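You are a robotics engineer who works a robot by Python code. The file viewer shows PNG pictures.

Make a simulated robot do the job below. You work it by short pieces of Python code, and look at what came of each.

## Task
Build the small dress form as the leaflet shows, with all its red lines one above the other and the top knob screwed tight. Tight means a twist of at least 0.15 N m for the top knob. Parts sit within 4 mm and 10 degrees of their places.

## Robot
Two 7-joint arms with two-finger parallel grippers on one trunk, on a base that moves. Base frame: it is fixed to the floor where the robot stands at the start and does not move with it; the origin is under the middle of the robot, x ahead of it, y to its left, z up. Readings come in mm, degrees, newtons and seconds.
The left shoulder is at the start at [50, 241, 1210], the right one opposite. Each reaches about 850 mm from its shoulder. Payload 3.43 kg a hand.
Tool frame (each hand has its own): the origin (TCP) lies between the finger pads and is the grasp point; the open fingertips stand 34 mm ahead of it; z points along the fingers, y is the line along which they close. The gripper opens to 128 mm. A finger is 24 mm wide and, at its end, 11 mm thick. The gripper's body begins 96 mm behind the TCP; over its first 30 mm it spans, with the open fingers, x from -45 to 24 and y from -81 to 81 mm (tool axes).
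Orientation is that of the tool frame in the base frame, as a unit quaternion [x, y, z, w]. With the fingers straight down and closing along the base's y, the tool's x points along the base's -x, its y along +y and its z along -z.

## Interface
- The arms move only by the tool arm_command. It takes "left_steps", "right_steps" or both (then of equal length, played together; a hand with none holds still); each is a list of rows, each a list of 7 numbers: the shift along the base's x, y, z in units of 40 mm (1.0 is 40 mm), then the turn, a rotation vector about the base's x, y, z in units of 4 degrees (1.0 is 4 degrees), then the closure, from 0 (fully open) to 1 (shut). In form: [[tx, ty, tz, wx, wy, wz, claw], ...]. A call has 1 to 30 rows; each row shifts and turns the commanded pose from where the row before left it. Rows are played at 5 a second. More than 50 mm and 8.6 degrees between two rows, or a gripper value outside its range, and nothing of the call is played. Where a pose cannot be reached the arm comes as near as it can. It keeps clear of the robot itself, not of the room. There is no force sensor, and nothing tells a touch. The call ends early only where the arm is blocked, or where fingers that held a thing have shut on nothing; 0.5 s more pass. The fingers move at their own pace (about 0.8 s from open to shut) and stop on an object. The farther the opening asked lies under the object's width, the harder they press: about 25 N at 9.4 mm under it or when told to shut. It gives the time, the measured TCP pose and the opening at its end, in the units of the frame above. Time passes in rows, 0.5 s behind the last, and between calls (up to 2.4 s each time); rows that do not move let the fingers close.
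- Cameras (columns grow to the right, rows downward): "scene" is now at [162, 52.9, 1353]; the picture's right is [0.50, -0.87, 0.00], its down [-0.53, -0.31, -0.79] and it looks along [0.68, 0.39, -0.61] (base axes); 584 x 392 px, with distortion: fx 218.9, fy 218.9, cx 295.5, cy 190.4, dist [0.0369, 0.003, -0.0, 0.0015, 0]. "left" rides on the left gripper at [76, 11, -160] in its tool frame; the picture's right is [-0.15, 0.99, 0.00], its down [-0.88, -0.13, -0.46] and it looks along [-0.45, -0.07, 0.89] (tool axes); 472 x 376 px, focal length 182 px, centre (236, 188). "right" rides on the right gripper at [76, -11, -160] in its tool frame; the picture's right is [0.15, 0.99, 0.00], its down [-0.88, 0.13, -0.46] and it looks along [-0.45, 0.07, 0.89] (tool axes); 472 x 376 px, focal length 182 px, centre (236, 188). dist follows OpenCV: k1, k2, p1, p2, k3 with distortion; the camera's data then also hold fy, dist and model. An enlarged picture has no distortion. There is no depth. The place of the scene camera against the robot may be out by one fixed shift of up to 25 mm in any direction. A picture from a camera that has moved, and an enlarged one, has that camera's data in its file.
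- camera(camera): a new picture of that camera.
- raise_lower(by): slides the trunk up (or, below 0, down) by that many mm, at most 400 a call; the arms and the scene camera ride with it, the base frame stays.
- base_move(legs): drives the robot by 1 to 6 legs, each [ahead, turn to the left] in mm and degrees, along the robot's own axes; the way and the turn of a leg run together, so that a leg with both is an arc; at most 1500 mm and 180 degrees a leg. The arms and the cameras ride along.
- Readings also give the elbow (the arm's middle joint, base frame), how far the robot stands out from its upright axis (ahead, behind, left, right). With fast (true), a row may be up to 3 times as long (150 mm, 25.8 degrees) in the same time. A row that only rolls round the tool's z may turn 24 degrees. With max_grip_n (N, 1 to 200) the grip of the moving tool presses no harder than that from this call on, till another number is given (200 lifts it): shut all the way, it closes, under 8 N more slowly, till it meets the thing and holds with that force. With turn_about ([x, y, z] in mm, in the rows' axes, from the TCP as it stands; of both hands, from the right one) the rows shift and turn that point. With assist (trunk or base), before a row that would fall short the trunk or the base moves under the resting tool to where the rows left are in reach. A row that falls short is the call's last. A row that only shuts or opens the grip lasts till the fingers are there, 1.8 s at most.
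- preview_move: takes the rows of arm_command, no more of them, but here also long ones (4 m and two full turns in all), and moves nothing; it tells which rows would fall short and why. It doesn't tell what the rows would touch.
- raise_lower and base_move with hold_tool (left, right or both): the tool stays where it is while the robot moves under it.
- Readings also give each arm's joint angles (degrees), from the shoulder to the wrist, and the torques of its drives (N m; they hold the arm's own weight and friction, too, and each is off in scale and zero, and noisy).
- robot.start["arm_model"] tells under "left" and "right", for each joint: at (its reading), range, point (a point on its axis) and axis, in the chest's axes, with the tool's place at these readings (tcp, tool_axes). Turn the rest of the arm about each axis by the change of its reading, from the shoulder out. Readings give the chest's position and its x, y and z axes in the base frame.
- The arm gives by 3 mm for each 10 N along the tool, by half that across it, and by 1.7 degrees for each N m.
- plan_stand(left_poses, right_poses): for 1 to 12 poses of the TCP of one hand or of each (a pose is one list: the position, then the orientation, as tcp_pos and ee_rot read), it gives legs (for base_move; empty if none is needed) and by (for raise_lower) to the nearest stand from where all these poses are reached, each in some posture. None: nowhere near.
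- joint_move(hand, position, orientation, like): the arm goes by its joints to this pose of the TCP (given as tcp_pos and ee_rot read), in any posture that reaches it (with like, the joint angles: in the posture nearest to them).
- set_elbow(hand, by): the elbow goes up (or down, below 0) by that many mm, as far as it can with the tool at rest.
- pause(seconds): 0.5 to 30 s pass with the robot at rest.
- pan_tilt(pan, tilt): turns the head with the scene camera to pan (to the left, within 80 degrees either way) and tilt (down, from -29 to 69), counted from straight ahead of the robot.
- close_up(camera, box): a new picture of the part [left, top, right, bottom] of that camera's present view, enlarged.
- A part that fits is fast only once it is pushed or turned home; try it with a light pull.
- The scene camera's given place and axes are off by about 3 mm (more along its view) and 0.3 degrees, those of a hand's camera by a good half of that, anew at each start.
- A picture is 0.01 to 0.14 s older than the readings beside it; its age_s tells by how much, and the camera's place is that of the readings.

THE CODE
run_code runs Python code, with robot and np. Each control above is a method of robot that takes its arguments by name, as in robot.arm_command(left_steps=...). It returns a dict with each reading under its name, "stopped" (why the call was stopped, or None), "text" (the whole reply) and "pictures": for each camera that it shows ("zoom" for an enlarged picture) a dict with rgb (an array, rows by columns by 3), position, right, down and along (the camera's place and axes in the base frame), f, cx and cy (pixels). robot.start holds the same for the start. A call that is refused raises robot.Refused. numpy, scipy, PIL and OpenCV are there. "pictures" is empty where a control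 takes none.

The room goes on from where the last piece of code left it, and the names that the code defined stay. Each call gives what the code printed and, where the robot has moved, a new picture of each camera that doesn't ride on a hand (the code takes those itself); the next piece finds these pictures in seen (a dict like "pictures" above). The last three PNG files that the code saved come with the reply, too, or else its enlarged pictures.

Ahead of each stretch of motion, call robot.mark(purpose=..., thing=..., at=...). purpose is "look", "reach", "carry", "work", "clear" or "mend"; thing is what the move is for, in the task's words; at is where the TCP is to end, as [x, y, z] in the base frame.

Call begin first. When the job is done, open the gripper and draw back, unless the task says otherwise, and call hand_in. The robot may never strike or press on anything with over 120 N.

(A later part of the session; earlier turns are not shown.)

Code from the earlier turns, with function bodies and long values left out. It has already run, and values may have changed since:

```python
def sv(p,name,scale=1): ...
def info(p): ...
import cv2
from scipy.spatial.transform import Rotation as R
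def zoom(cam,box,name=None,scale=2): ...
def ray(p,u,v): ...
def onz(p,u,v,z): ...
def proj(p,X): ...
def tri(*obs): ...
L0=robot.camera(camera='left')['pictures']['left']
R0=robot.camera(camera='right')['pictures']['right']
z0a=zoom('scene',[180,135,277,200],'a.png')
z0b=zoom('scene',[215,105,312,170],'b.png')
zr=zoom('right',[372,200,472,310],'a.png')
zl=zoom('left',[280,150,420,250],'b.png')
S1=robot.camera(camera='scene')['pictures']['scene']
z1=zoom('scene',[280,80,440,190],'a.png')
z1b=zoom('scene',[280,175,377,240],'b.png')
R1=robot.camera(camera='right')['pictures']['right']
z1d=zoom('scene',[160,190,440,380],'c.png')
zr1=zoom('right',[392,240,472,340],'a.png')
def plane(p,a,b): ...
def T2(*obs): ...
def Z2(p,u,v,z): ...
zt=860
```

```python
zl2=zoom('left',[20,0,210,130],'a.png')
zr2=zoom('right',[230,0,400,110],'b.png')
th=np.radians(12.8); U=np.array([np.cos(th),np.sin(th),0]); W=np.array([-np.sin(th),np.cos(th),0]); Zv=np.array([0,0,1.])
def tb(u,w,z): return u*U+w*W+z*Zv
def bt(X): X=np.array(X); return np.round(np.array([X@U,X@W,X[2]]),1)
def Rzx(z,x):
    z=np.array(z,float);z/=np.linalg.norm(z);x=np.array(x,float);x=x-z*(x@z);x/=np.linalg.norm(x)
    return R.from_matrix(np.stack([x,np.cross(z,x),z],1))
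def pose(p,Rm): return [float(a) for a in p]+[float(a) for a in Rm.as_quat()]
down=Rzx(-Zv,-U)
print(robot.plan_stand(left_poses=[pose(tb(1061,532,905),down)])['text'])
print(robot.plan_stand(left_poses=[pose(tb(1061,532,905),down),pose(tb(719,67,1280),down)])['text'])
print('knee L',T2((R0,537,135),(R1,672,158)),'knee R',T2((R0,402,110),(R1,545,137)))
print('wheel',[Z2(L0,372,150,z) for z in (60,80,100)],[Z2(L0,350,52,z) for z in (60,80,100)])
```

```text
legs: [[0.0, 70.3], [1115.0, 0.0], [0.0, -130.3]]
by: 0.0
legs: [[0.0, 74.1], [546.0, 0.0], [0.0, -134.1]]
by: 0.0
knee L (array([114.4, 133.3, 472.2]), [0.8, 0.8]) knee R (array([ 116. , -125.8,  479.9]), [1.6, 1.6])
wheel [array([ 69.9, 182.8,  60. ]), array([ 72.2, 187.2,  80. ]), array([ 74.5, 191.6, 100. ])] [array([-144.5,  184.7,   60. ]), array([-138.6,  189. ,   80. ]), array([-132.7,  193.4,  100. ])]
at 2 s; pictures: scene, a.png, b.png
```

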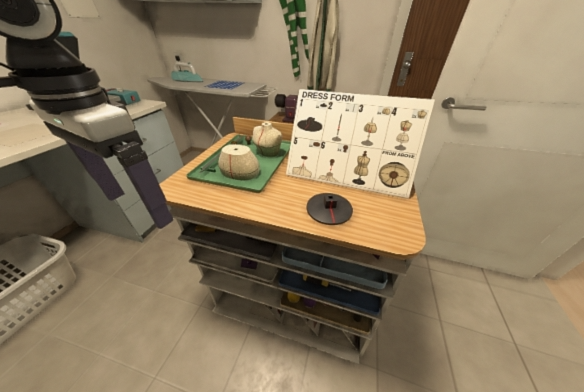

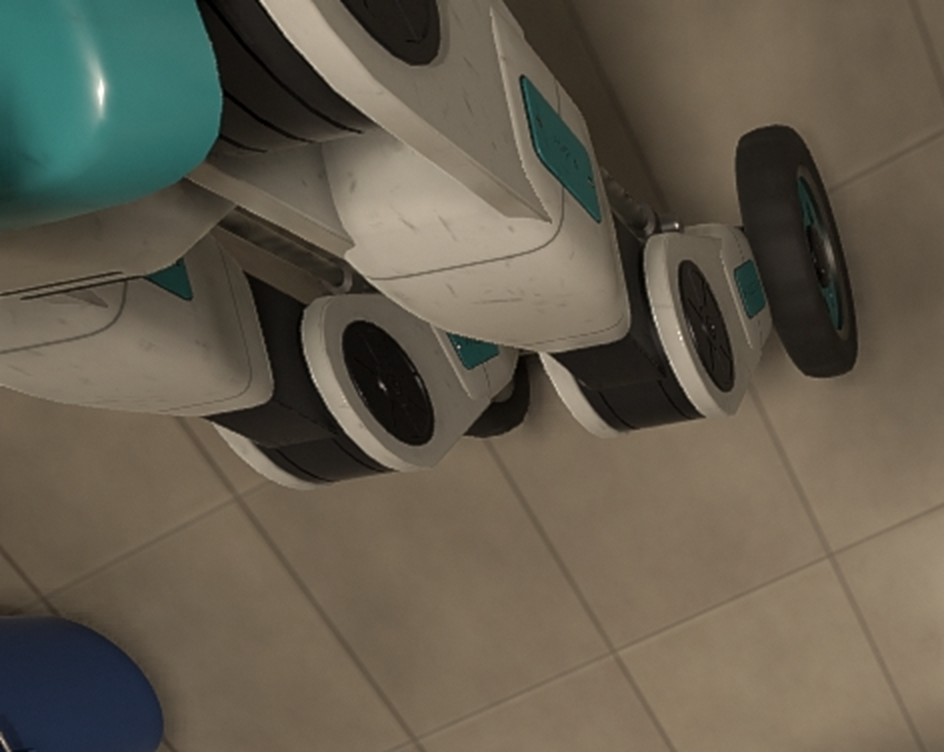

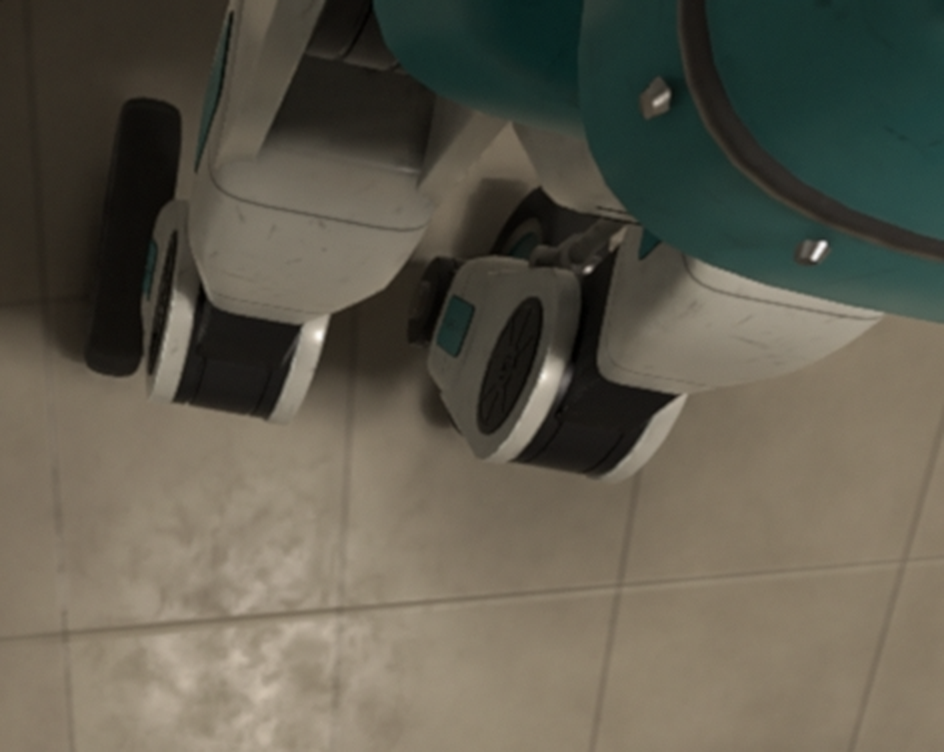

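```python
from scipy.optimize import least_squares
AM=robot.start['arm_model']
def rod(a,t):
    K=np.array([[0,-a[2],a[1]],[a[2],0,-a[0]],[-a[1],a[0],0]]);return np.eye(3)+np.sin(t)*K+(1-np.cos(t))*K@K
MM={h:dict(at=np.array(m['at']),pt=np.array(m['point']),ax=np.array([np.array(a)/np.linalg.norm(a) for a in m['axis']]),tcp=np.array(m['tcp']),R=np.array(m['tool_axes']).T,rng=np.array(m['range'])) for h,m in AM.items()}
def fk(h,q):
    m=MM[h];Rm=np.eye(3);t=np.zeros(3);pts=[]
    for i in range(7):
        pts.append(Rm@m['pt'][i]+t)
        Ri=rod(m['ax'][i],np.radians(q[i]-m['at'][i]));ti=m['pt'][i]-Ri@m['pt'][i]
        t=Rm@ti+t;Rm=Rm@Ri
    return Rm@m['tcp']+t,Rm@m['R'],pts
def ik(h,p,Rt,n=8,seed=0):
    m=MM[h];lo,hi=m['rng'].T;rs=np.random.RandomState(seed);out=[]
    def f(q):
        x,Rm,_=fk(h,q);mg=np.minimum(q-lo,hi-q)
        return np.r_[x-p,300*R.from_matrix(Rm@Rt.T).as_rotvec(),0.02*np.maximum(0,35-mg)]
    for k in range(n):
        q0=m['at'] if k==0 else lo+(hi-lo)*(0.15+0.7*rs.rand(7))
        s=least_squares(f,q0,bounds=(lo,hi),max_nfev=40)
        out.append((round(float(np.linalg.norm(s.fun[:6])),0),-round(float(np.minimum(s.x-lo,hi-s.x).min())),np.round(s.x).astype(int).tolist()))
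    return sorted(out),out[0]
def hd(a): a=np.radians(a); return np.cos(a)*U+np.sin(a)*W
def side(az,inc,camup=True):
    z=hd(az)*np.cos(np.radians(inc))-Zv*np.sin(np.radians(inc)); x=hd(az)*np.sin(np.radians(inc))+Zv*np.cos(np.radians(inc))
    return Rzx(z,x if camup else -x)
def chk(Pu,Pw,hh,items,zc=1210):
    C=tb(Pu,Pw,zc);Rc=R.from_euler('z',hh+12.8,degrees=True).as_matrix()
    for nm,h,p,Rm in items:
        o,o0=ik(h,Rc.T@(p-C),Rc.T@Rm.as_matrix(),n=5); print(nm,o[0],'| near',o0)
items=[('polepick','left',tb(930,584,900),side(0,60)),
('poleins','left',tb(719,67,1070),side(-70,30,False)),
('poleins front','left',tb(719,67,1070),side(20,30,False)),
('polepick B','left',tb(930,584,900),side(0,60,False)),
('poleins B','left',tb(719,67,1070),side(-70,30)),
('hips','left',tb(820,450,935),side(-90,15)),
('hips hi','left',tb(719,67,1310),side(-70,15)),
('hips lo','left',tb(719,67,1040),side(-70,15)),
('bust','left',tb(1016,410,990),side(-90,15)),
('bust hi','left',tb(719,67,1370),side(-70,15)),
('knob','left',tb(1061,532,915),side(-90,90)),
('knob top','left',tb(719,67,1280),side(-70,90)),
('R look','right',tb(600,20,1130),side(20,0)),
('R hold','right',tb(719,67,930),side(20,15)),
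]
chk(295,365,-45,items)
```

```text
polepick (0.0, -24, [3, 122, -58, 120, 36, -25, -70]) | near (0.0, -24, [3, 122, -58, 120, 36, -25, -70])
poleins (0.0, -12, [38, 32, -37, 132, 26, -81, 34]) | near (0.0, -12, [38, 32, -37, 132, 26, -81, 34])
poleins front (49.0, 0, [36, -23, -34, 85, -69, -115, 62]) | near (179.0, 0, [-66, 147, 74, 120, 68, -107, 137])
polepick B (0.0, -24, [-26, 34, 49, 120, 34, -90, 25]) | near (0.0, -24, [53, 114, -88, 120, 50, -42, 77])
poleins B (0.0, -12, [60, 47, -62, 132, -150, 70, 55]) | near (67.0, 0, [123, 41, -147, 130, 164, 43, 132])
hips (0.0, -32, [-33, 29, 51, 100, -63, 83, -83]) | near (0.0, -22, [-44, 37, 46, 100, 129, -72, 91])
hips hi (0.0, -16, [87, 42, -50, 128, -131, 78, 53]) | near (90.0, 0, [163, 36, -147, 112, 151, -4, 172])
hips lo (0.0, -11, [1, -11, -7, 133, 15, -64, 158]) | near (2.0, 0, [117, 32, -147, 133, 164, 65, 134])
bust (0.0, -38, [3, 67, 5, 57, -38, 77, -93]) | near (0.0, -34, [5, 61, 14, 56, 130, -81, 92])
bust hi (0.0, -24, [110, 46, -66, 120, -118, 70, 57]) | near (77.0, 0, [170, 33, -147, 107, 156, -11, 172])
knob (0.0, -35, [95, 73, -112, 53, -78, 77, -67]) | near (0.0, -22, [49, 68, -36, 53, 70, -93, 112])
knob top (0.0, -10, [135, 6, -118, 48, -43, 105, 13]) | near (158.0, 0, [-35, 147, 52, 78, 144, -86, 172])
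R look (0.0, -20, [34, 49, -40, 124, -89, 21, -27]) | near (0.0, -20, [54, 58, -65, 124, -70, 6, -39])
R hold (0.0, -49, [41, 27, -66, 95, -109, 17, -24]) | near (0.0, -49, [49, 29, -77, 95, -115, 10, -11])
at 2 s; pictures: none, as the robot has not moved
```

```python
print('cabinet',onz(S1,141,240,0),'basket',onz(S1,68,285,0))
robot.mark(purpose='reach',thing='pole',at=tb(930,584,900).round().tolist())
r=robot.base_move(legs=[[0,66.8],[494,0],[0,-48]]); print(r['text'])
S2=robot.camera(camera='scene')['pictures']['scene']; sv(S2,'a.png',2); print(info(S2)); print(bt(r['chest position']))
```

```text
cabinet [ 538.80604915 1641.28093102    0.        ] basket [ 114.35444389 1679.95278462    0.        ]
time_s: 9.9
left_tcp_pos: [309.0, 952.6, 1101.3]
left_ee_rot: [-0.172, 0.985, 0.001, 0.001]
left_opening: 128.0
left_joint angles: [30.8, 117.4, -20.2, 122.2, 116.6, -88.4, 19.9]
left_joint torques: [3.36, 9.67, 4.33, -2.38, 0.04, -0.04, -0.2]
left_elbow: [13.0, 936.5, 1338.3]
right_tcp_pos: [555.3, 320.3, 1154.0]
right_ee_rot: [-0.171, 0.985, 0.0, 0.0]
right_opening: 127.8
right_joint angles: [112.2, 61.2, -74.8, 126.6, -59.2, 110.0, -107.5]
right_joint torques: [5.02, -3.96, 3.86, -2.75, 0.24, -0.07, 0.01]
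right_elbow: [551.4, 40.7, 1277.7]
trunk travel left (down, up): [-382.0, 19.0]
robot x, y, heading: [188.5, 447.8, 19.7]
stands out: [347.0, 280.0, 590.0, 567.0]
chest position: [188.6, 447.0, 1210.8]
chest axes: [[0.9413, 0.3376, 0.0], [-0.3376, 0.9413, -0.0003], [-0.0001, 0.0003, 1.0]]
head pan, tilt: [29.9, 37.9]
{'position': [323.3, 551.6, 1353.2], 'right': [0.7619, -0.6477, 0.0002], 'down': [-0.3976, -0.4681, -0.7892], 'along': [0.5112, 0.6012, -0.6142], 'f': 218.9, 'cx': 295.5, 'cy': 190.4, 'fy': 218.9, 'dist': [0.0369, 0.003, -0.0, 0.0015, 0.0], 'model': 'radial', 'age_s': 0.033}
[ 282.9  394.1 1210.8]
at 10 s; pictures: scene, a.png
```

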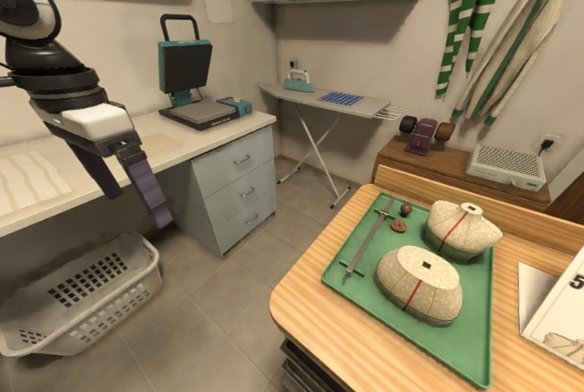

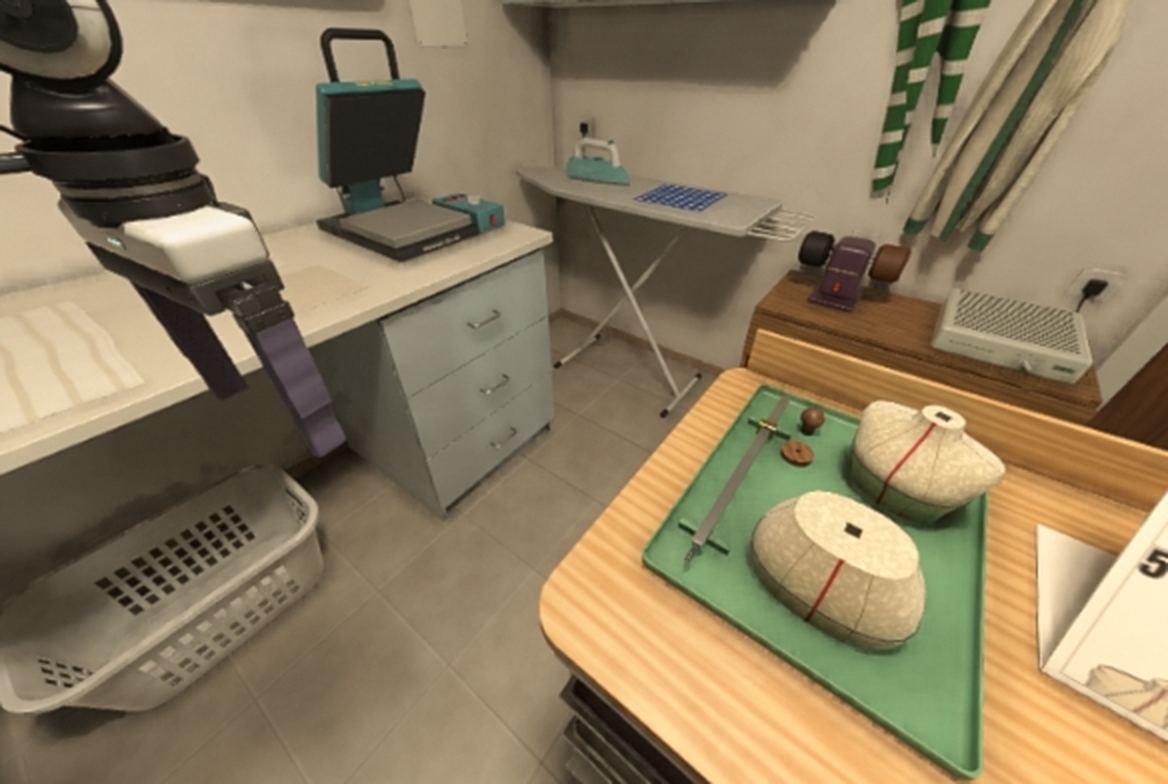

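```python
z2a=zoom('scene',[350,185,447,250],'a.png')
z2b=zoom('scene',[310,230,407,295],'b.png')
z2c=zoom('scene',[360,238,490,332],'c.png')
z2d=zoom('scene',[412,195,516,267],'d.png'); import os; os.rename('d.png','d.tmp')
```

```text
at 10 s; pictures: a.png, b.png, c.png
```

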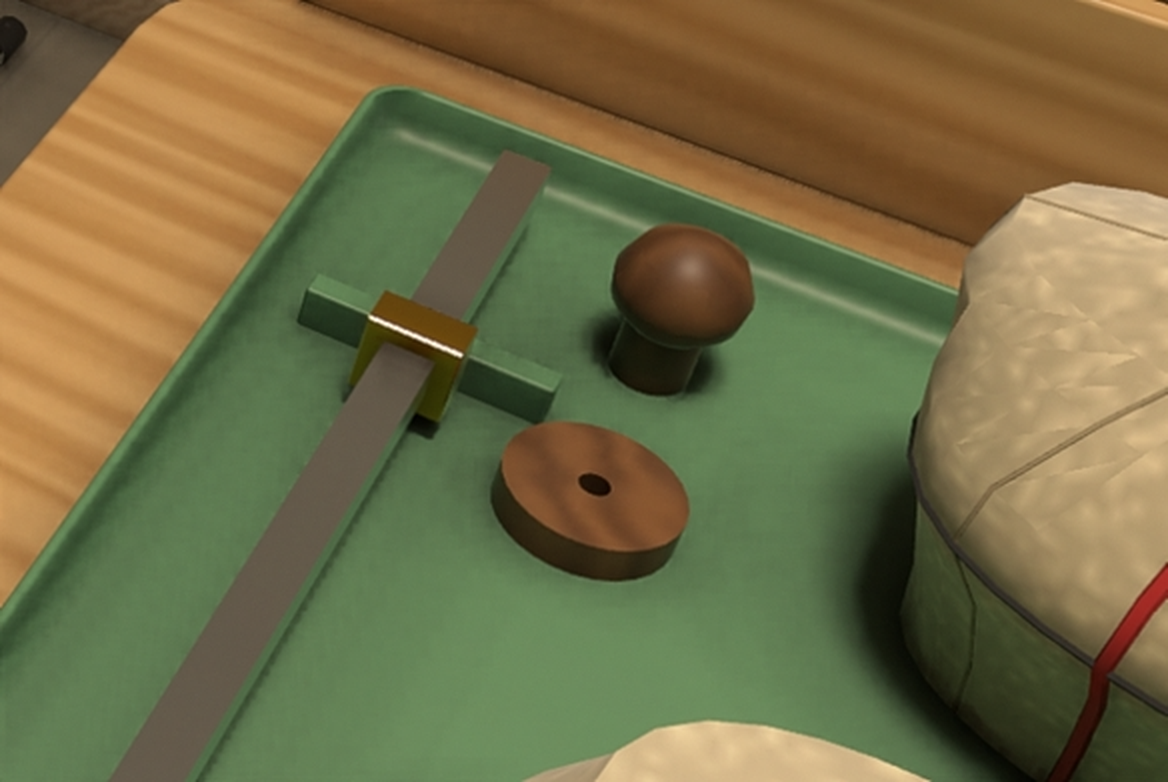

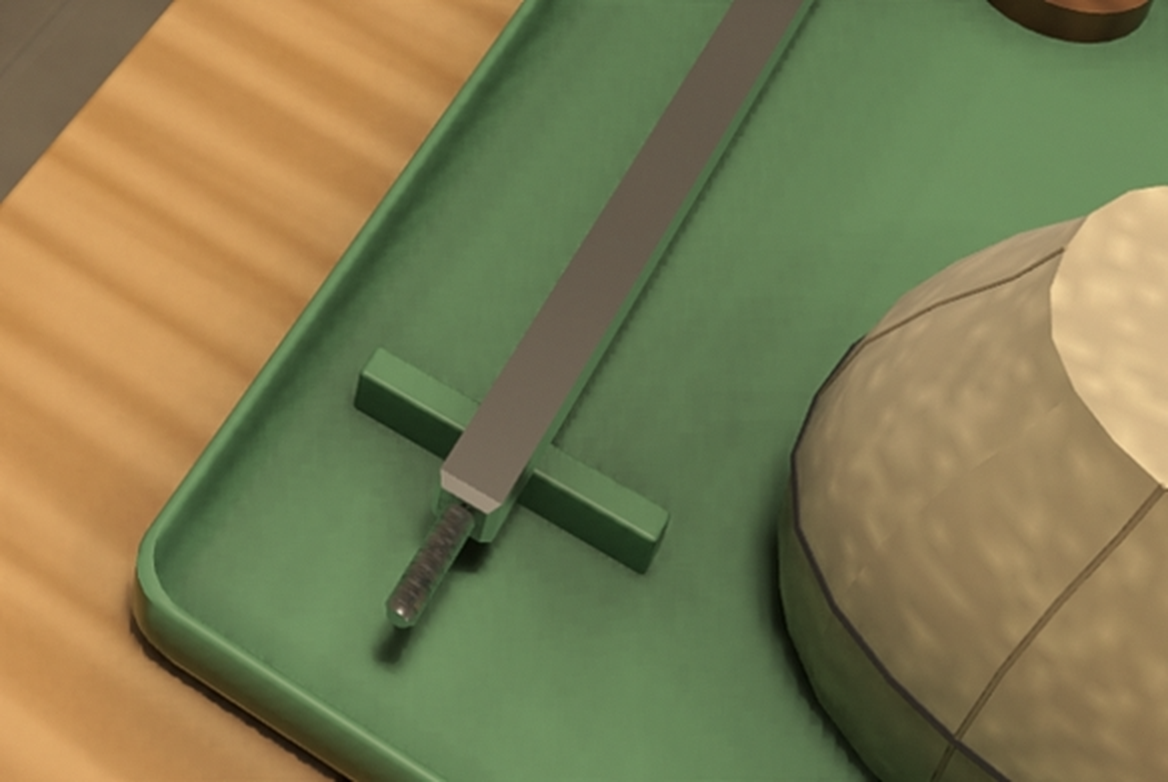

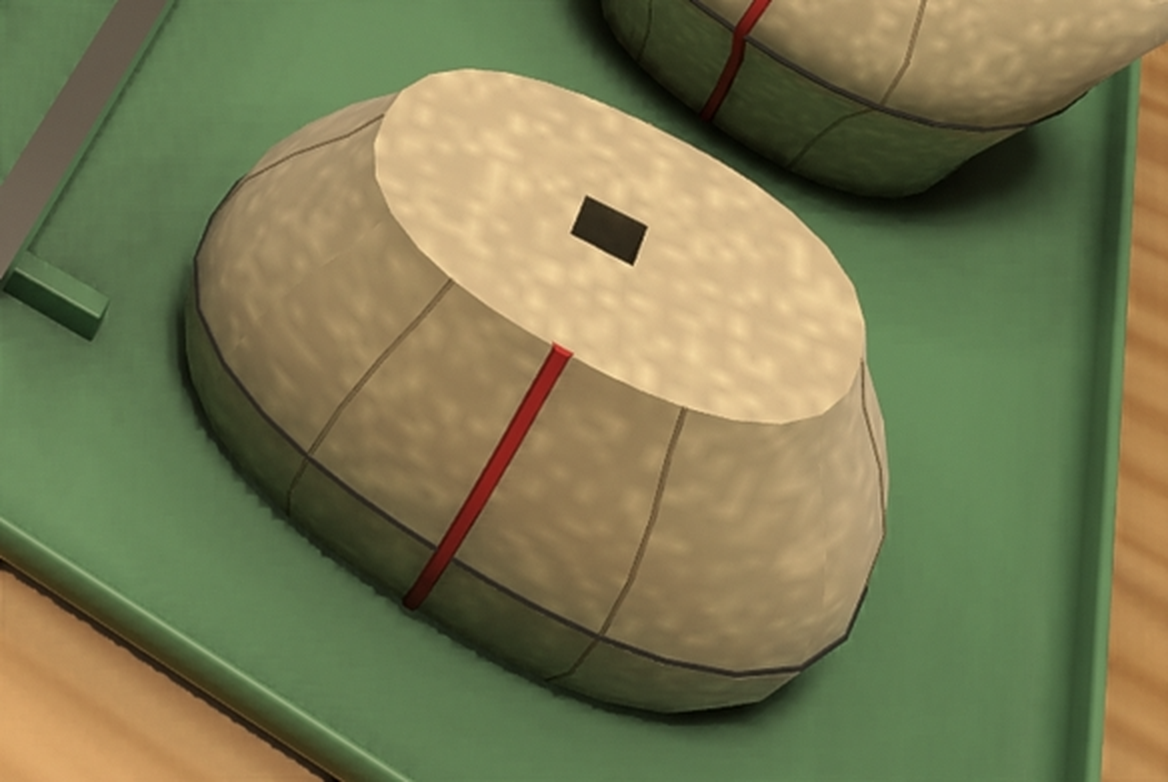

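```python
sv(z2d,'a.png',2)
R2=robot.camera(camera='right')['pictures']['right']; sv(R2,'b.png',2)
```

```text
at 10 s; pictures: a.png, b.png
```

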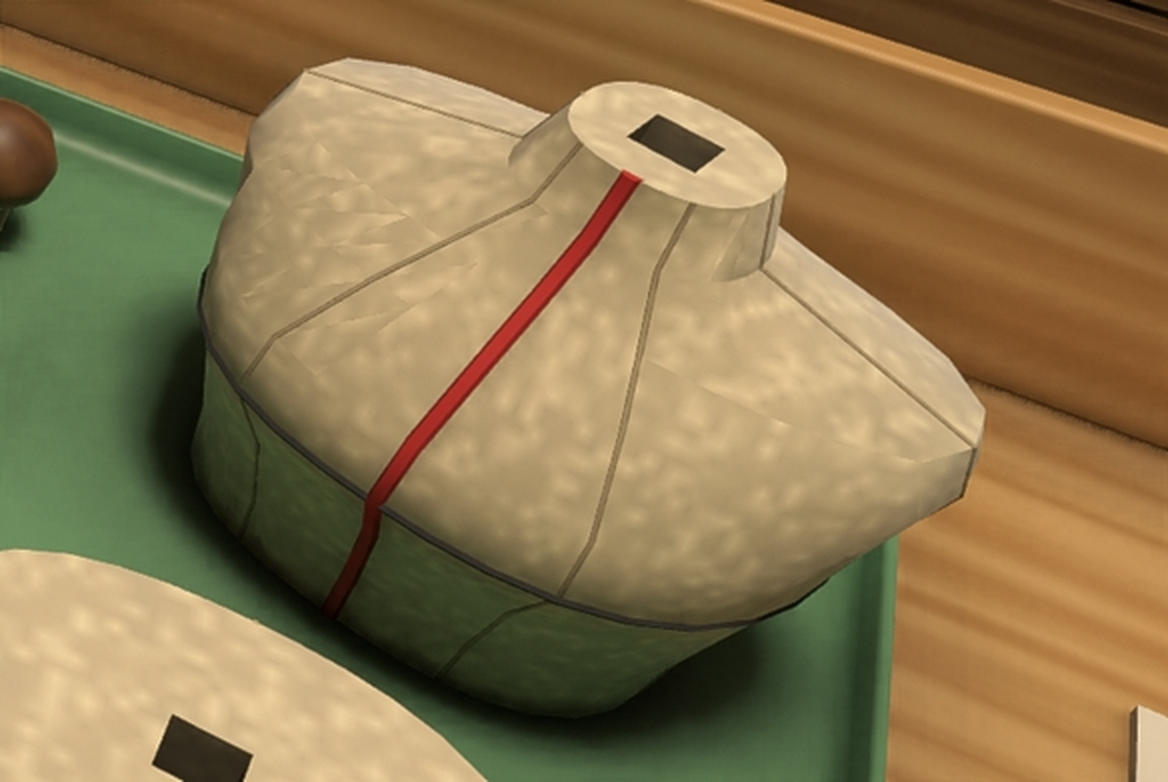

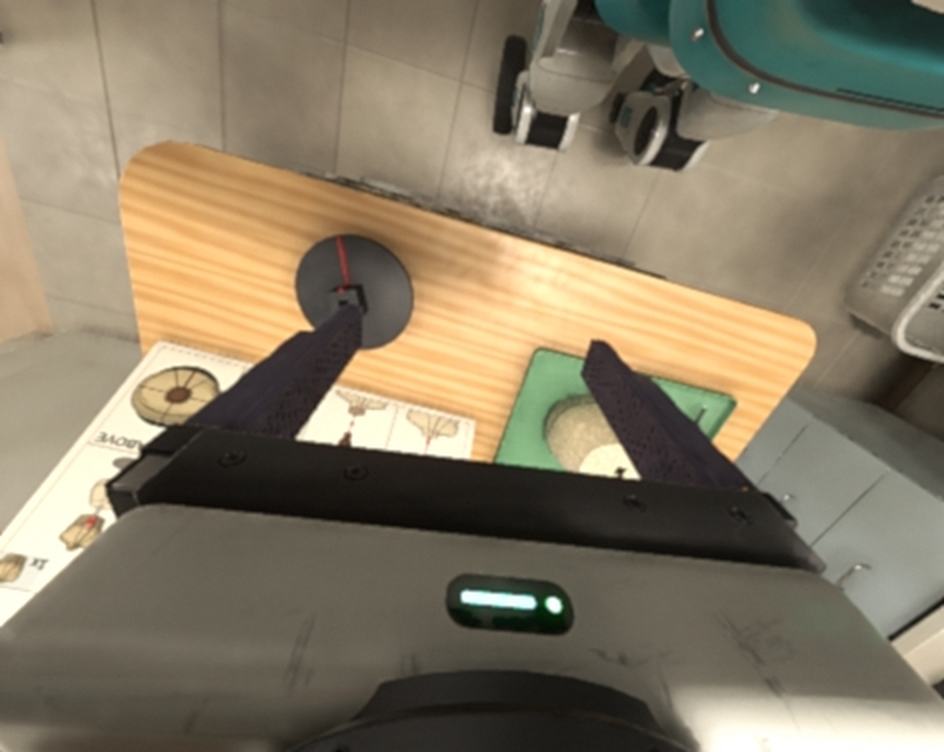

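```python
zr3=zoom('right',[138,112,217,175],'a.png')
zr4=zoom('right',[262,168,372,245],'b.png')
def TT(nm,*obs):
    X,e=T2(*obs); print(nm,bt(X),e); return X
Hh=TT('hips hole',(z0a,670,171),(z2c,609,230))
TT('hips red top',(z0a,600,228),(z2c,563,349))
TT('hips red ring',(z0a,612,452),(z2c,445,556))
TT('hips red bot',(z0a,635,530),(z2c,410,607))
Bh=TT('bust hole',(z0b,618,223),(z2d,676,143))
TT('bust red top',(z0b,581,239),(z2d,632,176))
TT('bust red neck base',(z0b,581,289),(z2d,588,240))
TT('bust red peak',(z0b,521,440),(z2d,412,442))
TT('bust red ring',(z0b,520,487),(z2d,372,506))
TT('bust red bot',(z0b,572,598),(z2d,331,616))
TT('stud tip',(z0a,230,461),(z2b,400,615))
TT('pole top L',(z0a,263,396),(z2b,442,469))
TT('pole top R',(z0a,296,402),(z2b,503,504))
TT('pole end L',(z0b,320,363),(z2a,505,150))
TT('pole end R',(z0b,347,367),(z2a,550,167))
TT('knob ball',(z0b,400,400),(z2a,683,286))
print('hips hole corners',[bt(Z2(z2c,u,v,Hh[2])) for u,v in[(586,195),(648,229),(633,266),(570,232)]])
print('hips top outline',[bt(Z2(z2c,u,v,Hh[2])) for u,v in[(385,113),(862,360),(660,127),(563,349)]])
print('bust hole corners',[bt(Z2(z2d,u,v,Bh[2])) for u,v in[(658,114),(725,149),(695,172),(627,137)]])
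print('neck outline',[bt(Z2(z2d,u,v,Bh[2])) for u,v in[(572,102),(775,193),(712,105),(632,176)]])
```

```text
hips hole [769.7 417.5 996.9] [0.0, 0.0]
hips red top [733.2 418.9 997.2] [0.1, 0.1]
hips red ring [717.9 419.3 932.4] [0.2, 0.2]
hips red bot [720.6 419.1 903.1] [0.1, 0.1]
bust hole [ 951.4  377.7 1025.9] [0.1, 0.1]
bust red top [ 934.7  383.6 1026. ] [0.1, 0.1]
bust red neck base [ 932.7  384.4 1009.7] [0.1, 0.1]
bust red peak [901.9 396.3 968.6] [0.3, 0.3]
bust red ring [897.6 396.8 952.9] [0.4, 0.4]
bust red bot [913.8 389.9 903.9] [0.3, 0.3]
stud tip [694.7 535.4 921.3] [0.1, 0.1]
pole top L [721.2 541.4 926.8] [0.0, 0.0]
pole top R [721.2 529.6 927. ] [0.1, 0.1]
pole end L [1024.4  543.2  924.7] [0.1, 0.1]
pole end R [1025.3  532.1  924.2] [0.1, 0.1]
knob ball [993.  492.4 929.6] [0.3, 0.3]
hips hole corners [array([776.2, 423.7, 996.9]), array([775.1, 410.7, 996.9]), array([763.3, 411.3, 996.9]), array([764.1, 424.3, 996.9])]
hips top outline [array([771.9, 466.4, 996.9]), array([768.1, 368.7, 996.9]), array([806. , 414.3, 996.9]), array([733.6, 418.8, 996.9])]
bust hole corners [array([ 959.3,  381.6, 1025.9]), array([ 955.1,  369.7, 1025.9]), array([ 943.7,  373.8, 1025.9]), array([ 947.5,  385.8, 1025.9])]
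neck outline [array([ 953. ,  396. , 1025.9]), array([ 946. ,  360.7, 1025.9]), array([ 969.1,  373.1, 1025.9]), array([ 934.8,  383.6, 1025.9])]
at 10 s; pictures: a.png, b.png
```

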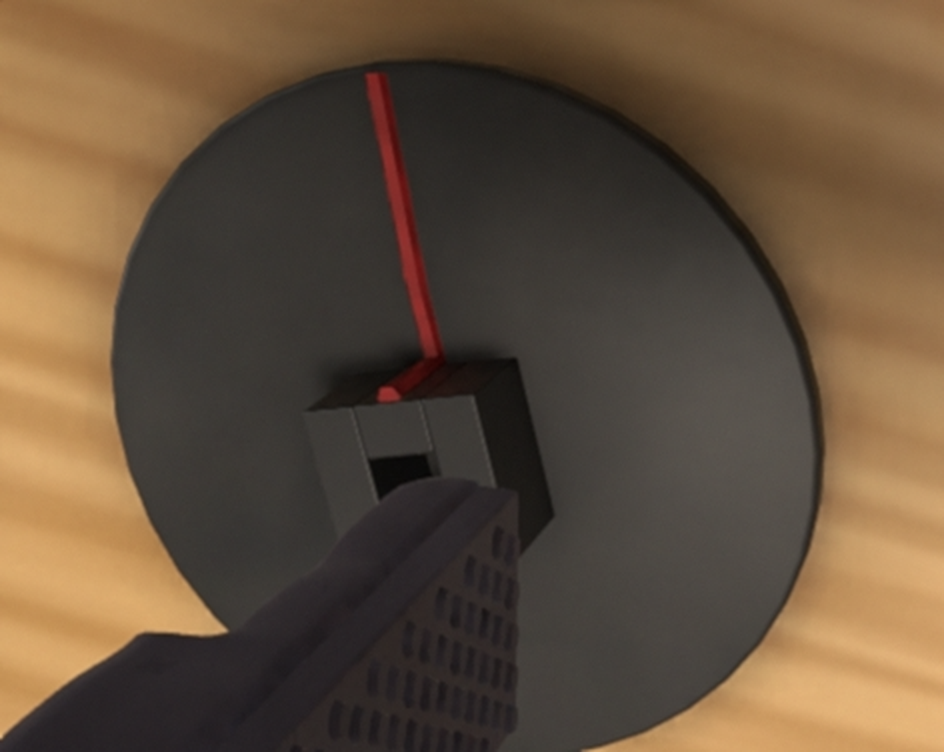

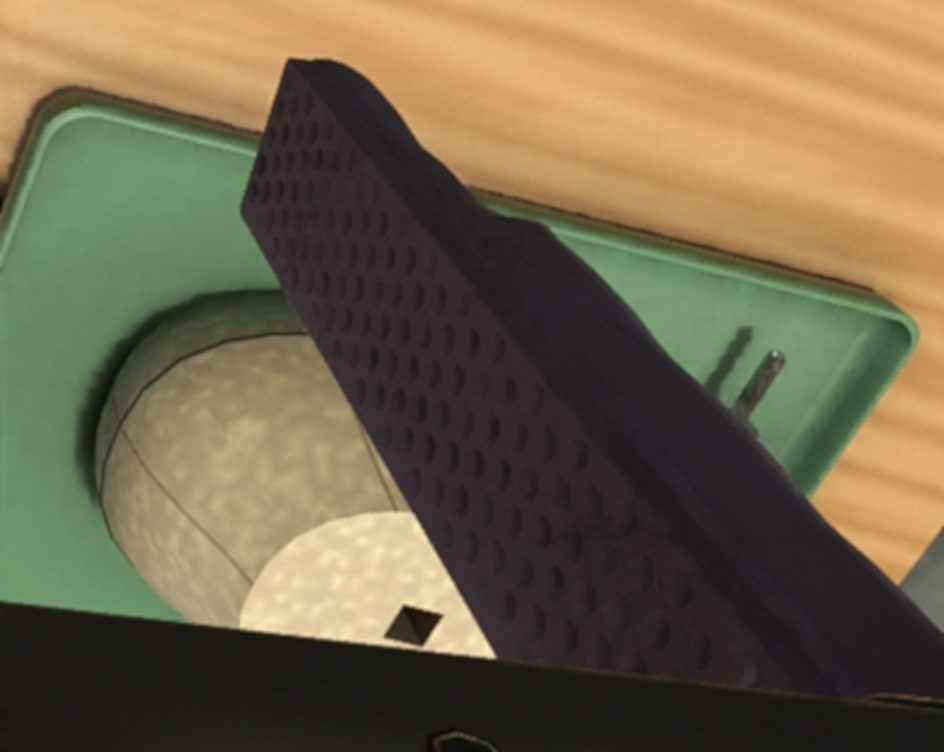

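```python
st2=r
zf=zoom('scene',[85,165,197,240],'a.png')
zlf=zoom('left',[150,130,340,230],'b.png')
def Rof(st,h): return R.from_quat(st[h+'_ee_rot'])
def tool2b(st,h,P): return np.array(st[h+'_tcp_pos'])+Rof(st,h).apply(P)
tips=np.array([[12,64,34],[-12,64,34],[12,-64,34],[-12,-64,34.]])
print(proj(zf,tool2b(st2,'left',tips))*2); print(proj(zlf,tool2b(st2,'left',tips))*2)
print(proj(zr4,tool2b(st2,'right',tips))*2,proj(zr3,tool2b(st2,'right',tips))*2)
TT('hips hole',(zr4,413,625),(z2c,609,230))
TT('stud',(zr4,777,356),(zr,648,361))
TT('foot FL',(zr3,474,395),(z1b,558,313))
TT('foot red end',(zr3,376,74),(z1b,653,574))
TT('cap',(zr1,811,478),(z2a,594,484))
```

```text
[[378.28049355 428.69524051]
 [506.75699093 355.93897405]
 [818.82794768 690.83330729]
 [945.29673991 597.84396396]]
[[710.70969342 230.5248089 ]
 [711.33815685 332.40704362]
 [140.64892649 311.97458744]
 [169.71317083 405.7424439 ]]
[[ 265.08538356   53.64527161]
 [ 215.30791053  215.00342965]
 [-721.68365241  -85.02534474]
 [-722.11162663   90.37836283]] [[1849.35262993  679.71290401]
 [1780.11750053  904.14480609]
 [ 476.86267123  486.83694056]
 [ 476.26740497  730.80469652]]
hips hole [777.3 415.6 984.8] [2.8, 2.8]
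stud [706.6 535.1 900.7] [2.2, 2.2]
foot FL [660.7  75.7 934.5] [2.5, 2.5]
foot red end [619.9  41.8 894.9] [2.6, 2.6]
cap [950.6 492.7 894.5] [3.1, 3.1]
at 10 s; pictures: a.png, b.png
```

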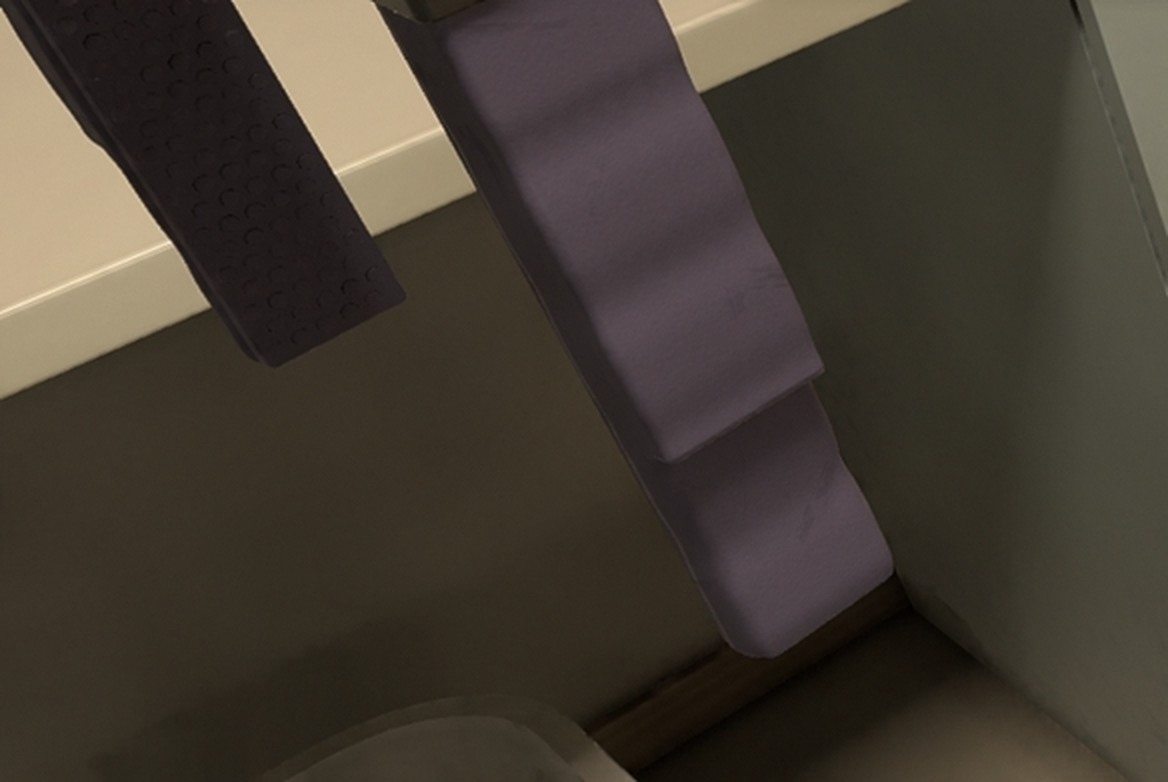

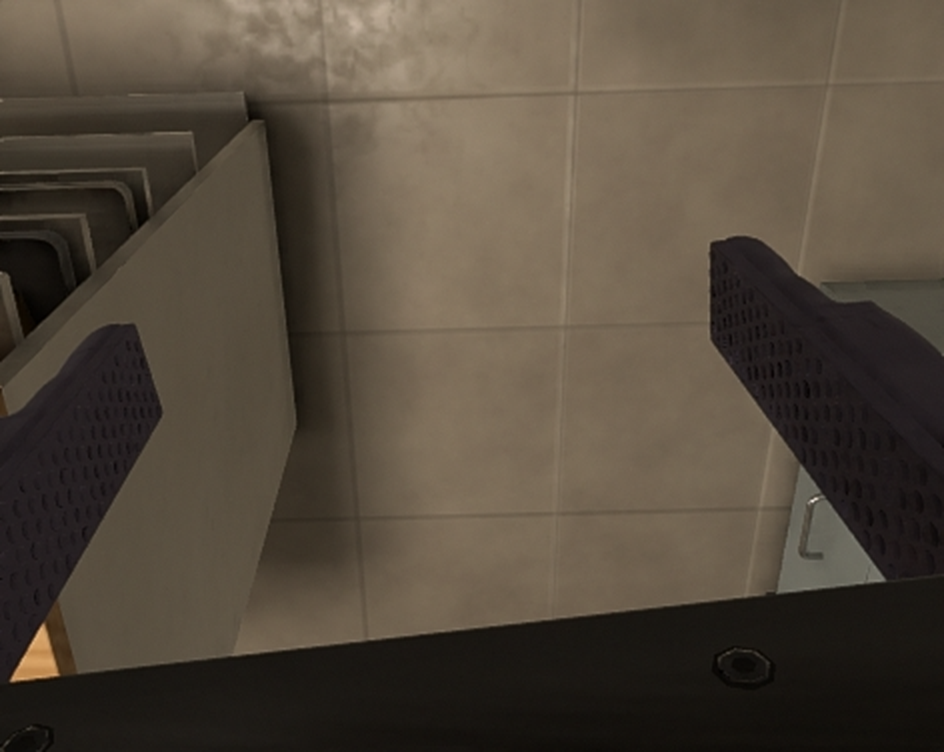

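```python
OBS=[]   # (point name or known xyz, cam, view, pic, u, v, sigma px)   u,v in the 2x picture
HEAD={}  # view -> robot heading
def ob(nm,cam,view,p,u,v,s=2.): OBS.append((nm,cam,view,p,u/2-.25,v/2-.25,s/2))
HEAD['S0']=0.;HEAD['S2']=19.73
for nm,a,b in [('hips hole',(z0a,670,171),(z2c,609,230)),('hips red top',(z0a,600,228),(z2c,563,349)),('hips red ring',(z0a,612,452),(z2c,445,556)),('hips red bot',(z0a,635,530),(z2c,410,607)),
 ('bust hole',(z0b,618,223),(z2d,676,143)),('bust red top',(z0b,581,239),(z2d,632,176)),('bust red ring',(z0b,520,487),(z2d,372,506)),('bust red bot',(z0b,572,598),(z2d,331,616)),
 ('stud',(z0a,230,461),(z2b,400,615)),('pole TL',(z0a,263,396),(z2b,442,469)),('pole TR',(z0a,296,402),(z2b,503,504)),('pole EL',(z0b,320,363),(z2a,505,150)),('pole ER',(z0b,347,367),(z2a,550,167)),('ball',(z0b,400,400),(z2a,683,286))]:
    ob(nm,'scene','S0',*a);ob(nm,'scene','S2',*b)
ob('hips hole','right','R2',zr4,413,625);ob('stud','right','R2',zr4,777,356,3);ob('stud','right','R0',zr,648,361,3)
ob('hips red bot','right','R1',zr1,848,181,3);ob('hips red ring','right','R1',zr1,923,232,3);ob('bust red ring','right','R1',zr1,744,530,3)
ob('cap','right','R1',zr1,811,478);ob('cap','scene','S2',z2a,594,484)
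for nm,a,b in [('foot FL',(558,313),(474,395)),('foot FR',(690,309),(305,411)),('foot FLb',(550,404),(516,358)),('foot red end',(653,574),(376,74)),('foot hFL',(589,286),(433,451)),('foot hFR',(641,284),(367,458))]:
    ob(nm,'scene','S0',z1b,*a);ob(nm,'right','R2',zr3,*b)
tips=np.array([[11.7,64,34],[-11.7,64,34],[11.7,-64,34],[-11.7,-64,34.]])
tl=tool2b(st2,'left',tips);tr=tool2b(st2,'right',tips)
ob(tl[0],'scene','S2',zf,272,369,4);ob(tl[1],'scene','S2',zf,407,299,4);ob(tl[2],'scene','S2',zf,728,650,8)
for i,uv in enumerate([(710,241),(711,340),(135,323),(163,414)]): ob(tl[i],'left',None,zlf,*uv,2)
ob(tr[0],'right',None,zr4,288,58,3);ob(tr[1],'right',None,zr4,239,213,3);ob(tr[2],'right',None,zr3,518,489,4)
CAL={c:np.zeros(6) for c in('scene','left','right')};CAL['shift']=np.zeros(3)
def corr(p,cam,head=None,cal=None,dv=None):
    cal=cal or CAL
    M=np.array([p['right'],p['down'],p['along']]).T; c=cal[cam]
    o=np.array(p['position'])+M@c[:3]; M2=M@cv2.Rodrigues(np.radians(c[3:]))[0]
    if cam=='scene':
        a=np.radians(head);s=cal['shift'];o=o+np.array([np.cos(a)*s[0]-np.sin(a)*s[1],np.sin(a)*s[0]+np.cos(a)*s[1],s[2]])
    if dv is not None: o=o+dv[:3];M2=cv2.Rodrigues(np.radians(dv[3:]))[0]@M2
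    q=dict(p);q['position']=o;q['right'],q['down'],q['along']=M2.T;return q
PT={};DV={}
def BA(verbose=True):
    global CAL
    names=sorted({o[0] for o in OBS if isinstance(o[0],str)});views=sorted({o[2] for o in OBS if o[2]})
    X0=[PT[n] if n in PT else tri(*[(o[3],o[4],o[5]) for o in OBS if isinstance(o[0],str) and o[0]==n])[0] for n in names]
    x0=np.r_[CAL['scene'],CAL['left'],CAL['right'],CAL['shift'],np.concatenate([DV.get(v,np.zeros(6)) for v in views]),np.ravel(X0)]
    nv=len(views)
    def un(x): return dict(scene=x[:6],left=x[6:12],right=x[12:18],shift=x[18:21]),dict(zip(views,x[21:21+6*nv].reshape(-1,6))),dict(zip(names,x[21+6*nv:].reshape(-1,3)))
    def f(x):
        cal,dv,P=un(x);res=[];cache={}
        for nm,cam,view,p,u,v,s in OBS:
            k=(id(p),view)
            if k not in cache: cache[k]=corr(p,cam,HEAD.get(view),cal,dv.get(view))
            res+=list((proj(cache[k],P[nm] if isinstance(nm,str) else nm)[0]-[u,v])/s)
        res+=list(cal['scene']/[2,2,4,.25,.25,.25])+list(cal['left']/[1.3,1.3,2.5,.15,.15,.15])+list(cal['right']/[1.3,1.3,2.5,.15,.15,.15])+list(cal['shift']/15)
        for v in views: res+=list(dv[v]/[.4,.4,.4,.07,.07,.07])
        return np.array(res)
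    s=least_squares(f,x0,x_scale='jac');cal,dv,P=un(s.x);CAL=cal;PT.update(P);DV.update(dv)
    if verbose:
        print('cost',round(s.cost,1),{k:np.round(v,2).tolist() for k,v in cal.items()})
        e=np.abs(s.fun[:2*len(OBS)].reshape(-1,2)).max(1);print('worst',[(str(OBS[i][0]),OBS[i][2],round(e[i],1)) for i in np.argsort(-e)[:4]])
        for n in names: print(n,bt(P[n]))
BA()
print('edge',[bt(Z2(corr(R2,'right'),u,v,886)) for u,v in[(180,142),(790,318)]])
```

```text
cost 15.9 {'scene': [0.07, 0.19, 1.23, 0.04, 0.04, -0.17], 'left': [0.71, -1.83, 1.89, 0.08, 0.04, 0.01], 'right': [-3.05, 0.34, -1.01, 0.06, -0.04, -0.13], 'shift': [8.17, 0.13, -19.09]}
worst [('stud', 'R0', np.float64(1.4)), ('bust red ring', 'S0', np.float64(1.4)), ('bust red ring', 'R1', np.float64(1.3)), ('[ 319.73770173  888.50113271 1067.16897344]', 'S2', np.float64(1.2))]
ball [1007.2  494.1  907.1]
bust hole [ 964.9  378.6 1004.7]
bust red bot [927.4 390.7 881.5]
bust red ring [909.7 397.8 931.8]
bust red top [ 948.2  384.6 1004.7]
cap [949.7 492.6 889. ]
foot FL [664.8  70.9 921.4]
foot FLb [665.1  70.5 891.7]
foot FR [676.2  41.3 920.7]
foot hFL [676.8  65.3 921.9]
foot hFR [681.5  53.6 921.6]
foot red end [621.6  37.2 885.4]
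hips hole [782.  418.4 974.8]
hips red bot [732.8 419.7 880.2]
hips red ring [730.4 419.9 909.4]
hips red top [745.4 419.7 975. ]
pole EL [1039.   545.3  902.2]
pole ER [1039.8  534.1  901.7]
pole TL [733.5 543.2 903.5]
pole TR [733.4 531.2 903.8]
stud [707.2 537.1 897.4]
edge [array([ 574.2, -123.8,  886. ]), array([569.5, 576. , 886. ])]
at 10 s; pictures: none, as the robot has not moved
```

```python
r=robot.base_move(legs=[[0,-57]]); print(r['text']); st=r
def head(st): a=st['chest axes'][0]; return float(np.degrees(np.arctan2(a[1],a[0])))
HEAD['S3']=head(st); print(HEAD, bt(st['chest position']),bt(st['left_tcp_pos']),bt(st['right_tcp_pos']))
S3=robot.camera(camera='scene')['pictures']['scene']; sv(S3,'a.png',2)
L3=robot.camera(camera='left')['pictures']['left']; sv(L3,'b.png',2)
def around(cam,X,w,name=None,dx=0,dy=0):
    p=robot.camera(camera=cam)['pictures'][cam]; H,Wd=p['rgb'].shape[:2]
    u,v=proj(corr(p,cam,head(st)),X)[0]; h=w*H/Wd
    l=int(np.clip(u+dx-w/2,0,Wd-w)); t=int(np.clip(v+dy-h/2,0,H-h))
    return zoom(cam,[l,t,l+w,t+round(h)],name)
z3a=around('scene',tb(680,60,900),97,'c.png')
```

```text
time_s: 12.9
left_tcp_pos: [681.0, 617.8, 1102.1]
left_ee_rot: [0.321, 0.947, 0.0, 0.001]
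left_opening: 128.0
left_joint angles: [30.8, 117.4, -20.3, 122.2, 116.6, -88.3, 19.9]
left_joint torques: [3.37, 9.51, 4.38, -2.22, 0.06, -0.03, -0.17]
left_elbow: [501.3, 859.0, 1336.8]
right_tcp_pos: [280.4, 69.2, 1153.8]
right_ee_rot: [0.322, 0.947, 0.0, 0.0]
right_opening: 127.8
right_joint angles: [112.1, 61.2, -74.7, 126.6, -59.2, 110.0, -107.5]
right_joint torques: [5.02, -4.25, 3.87, -2.91, 0.24, -0.03, 0.01]
right_elbow: [43.6, -77.1, 1279.3]
trunk travel left (down, up): [-382.0, 19.0]
robot x, y, heading: [186.1, 447.6, -37.6]
stands out: [347.0, 280.0, 590.0, 567.0]
chest position: [188.8, 446.9, 1210.8]
chest axes: [[0.7937, -0.6083, 0.0001], [0.6083, 0.7937, -0.0002], [0.0001, 0.0002, 1.0]]
head pan, tilt: [29.9, 37.9]
{'S0': 0.0, 'S2': 19.73, 'S3': -37.466933881858594} [ 283.1  394.  1210.8] [ 800.9  451.6 1102.1] [ 288.8    5.4 1153.8]
at 13 s; pictures: scene, a.png, b.png, c.png
```

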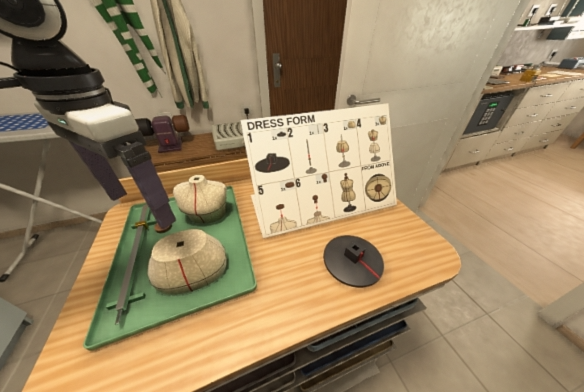

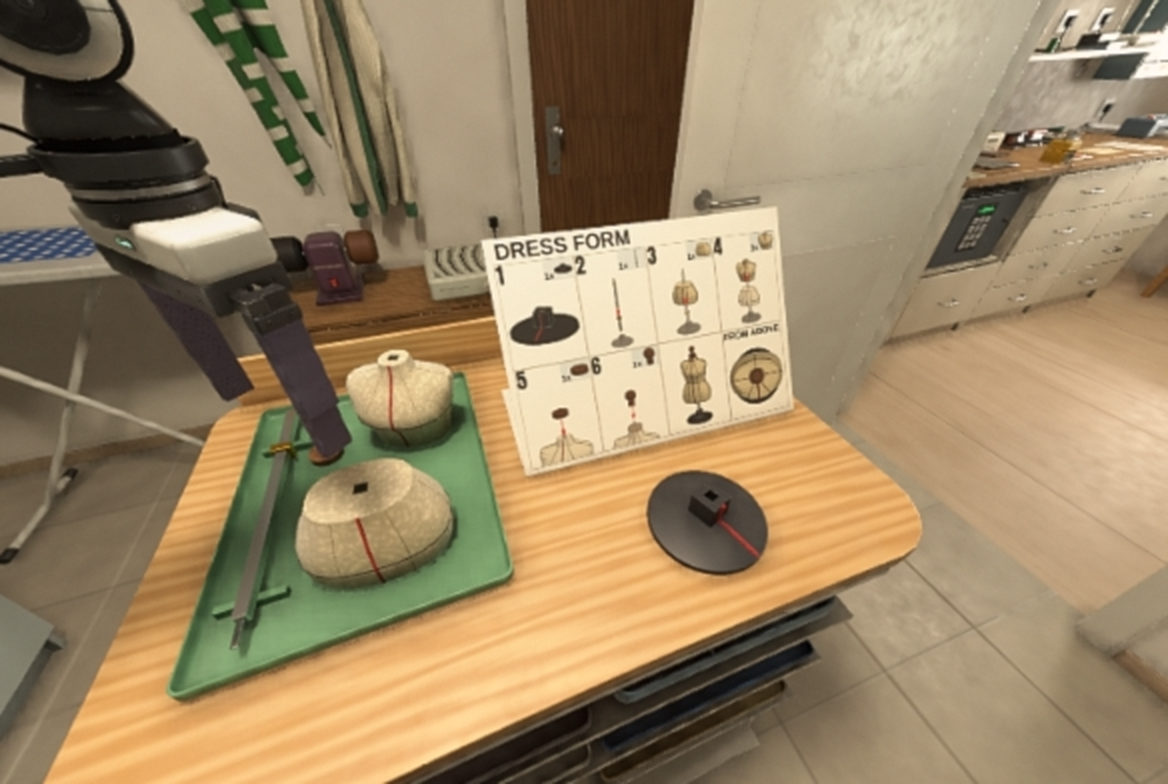

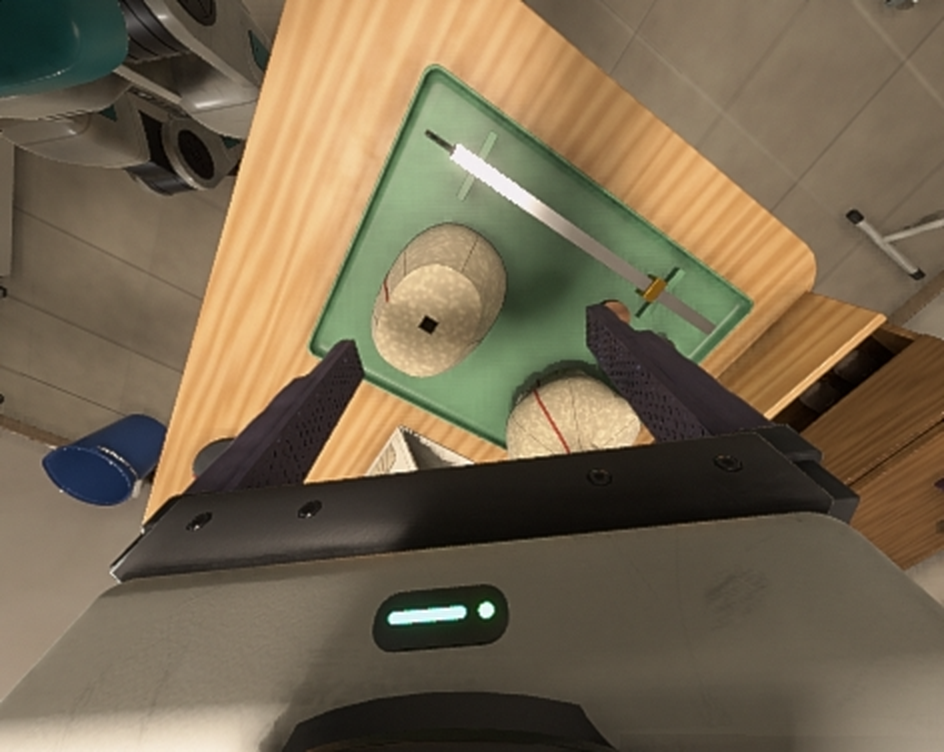

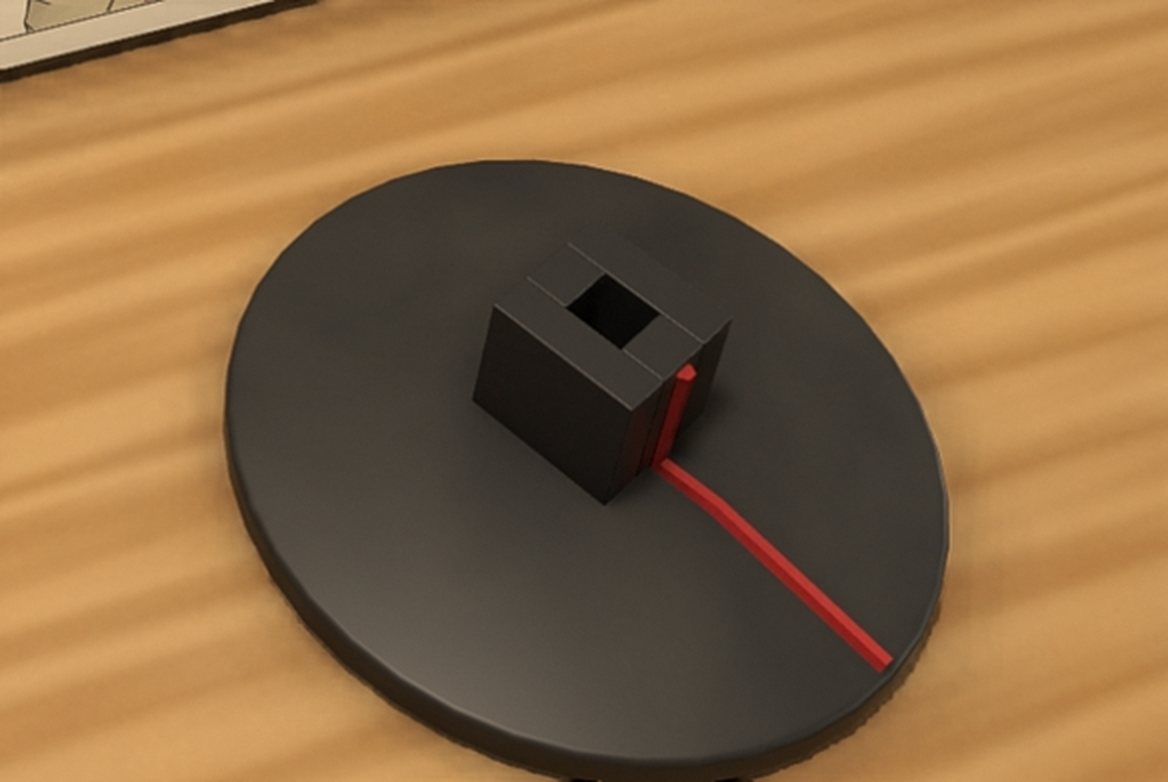

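```python
l3a=zoom('left',[195,50,290,126],'a.png')
l3b=zoom('left',[290,115,380,187],'b.png')
l3c=zoom('left',[165,105,275,193],'c.png')
```

```text
at 13 s; pictures: a.png, b.png, c.png
```

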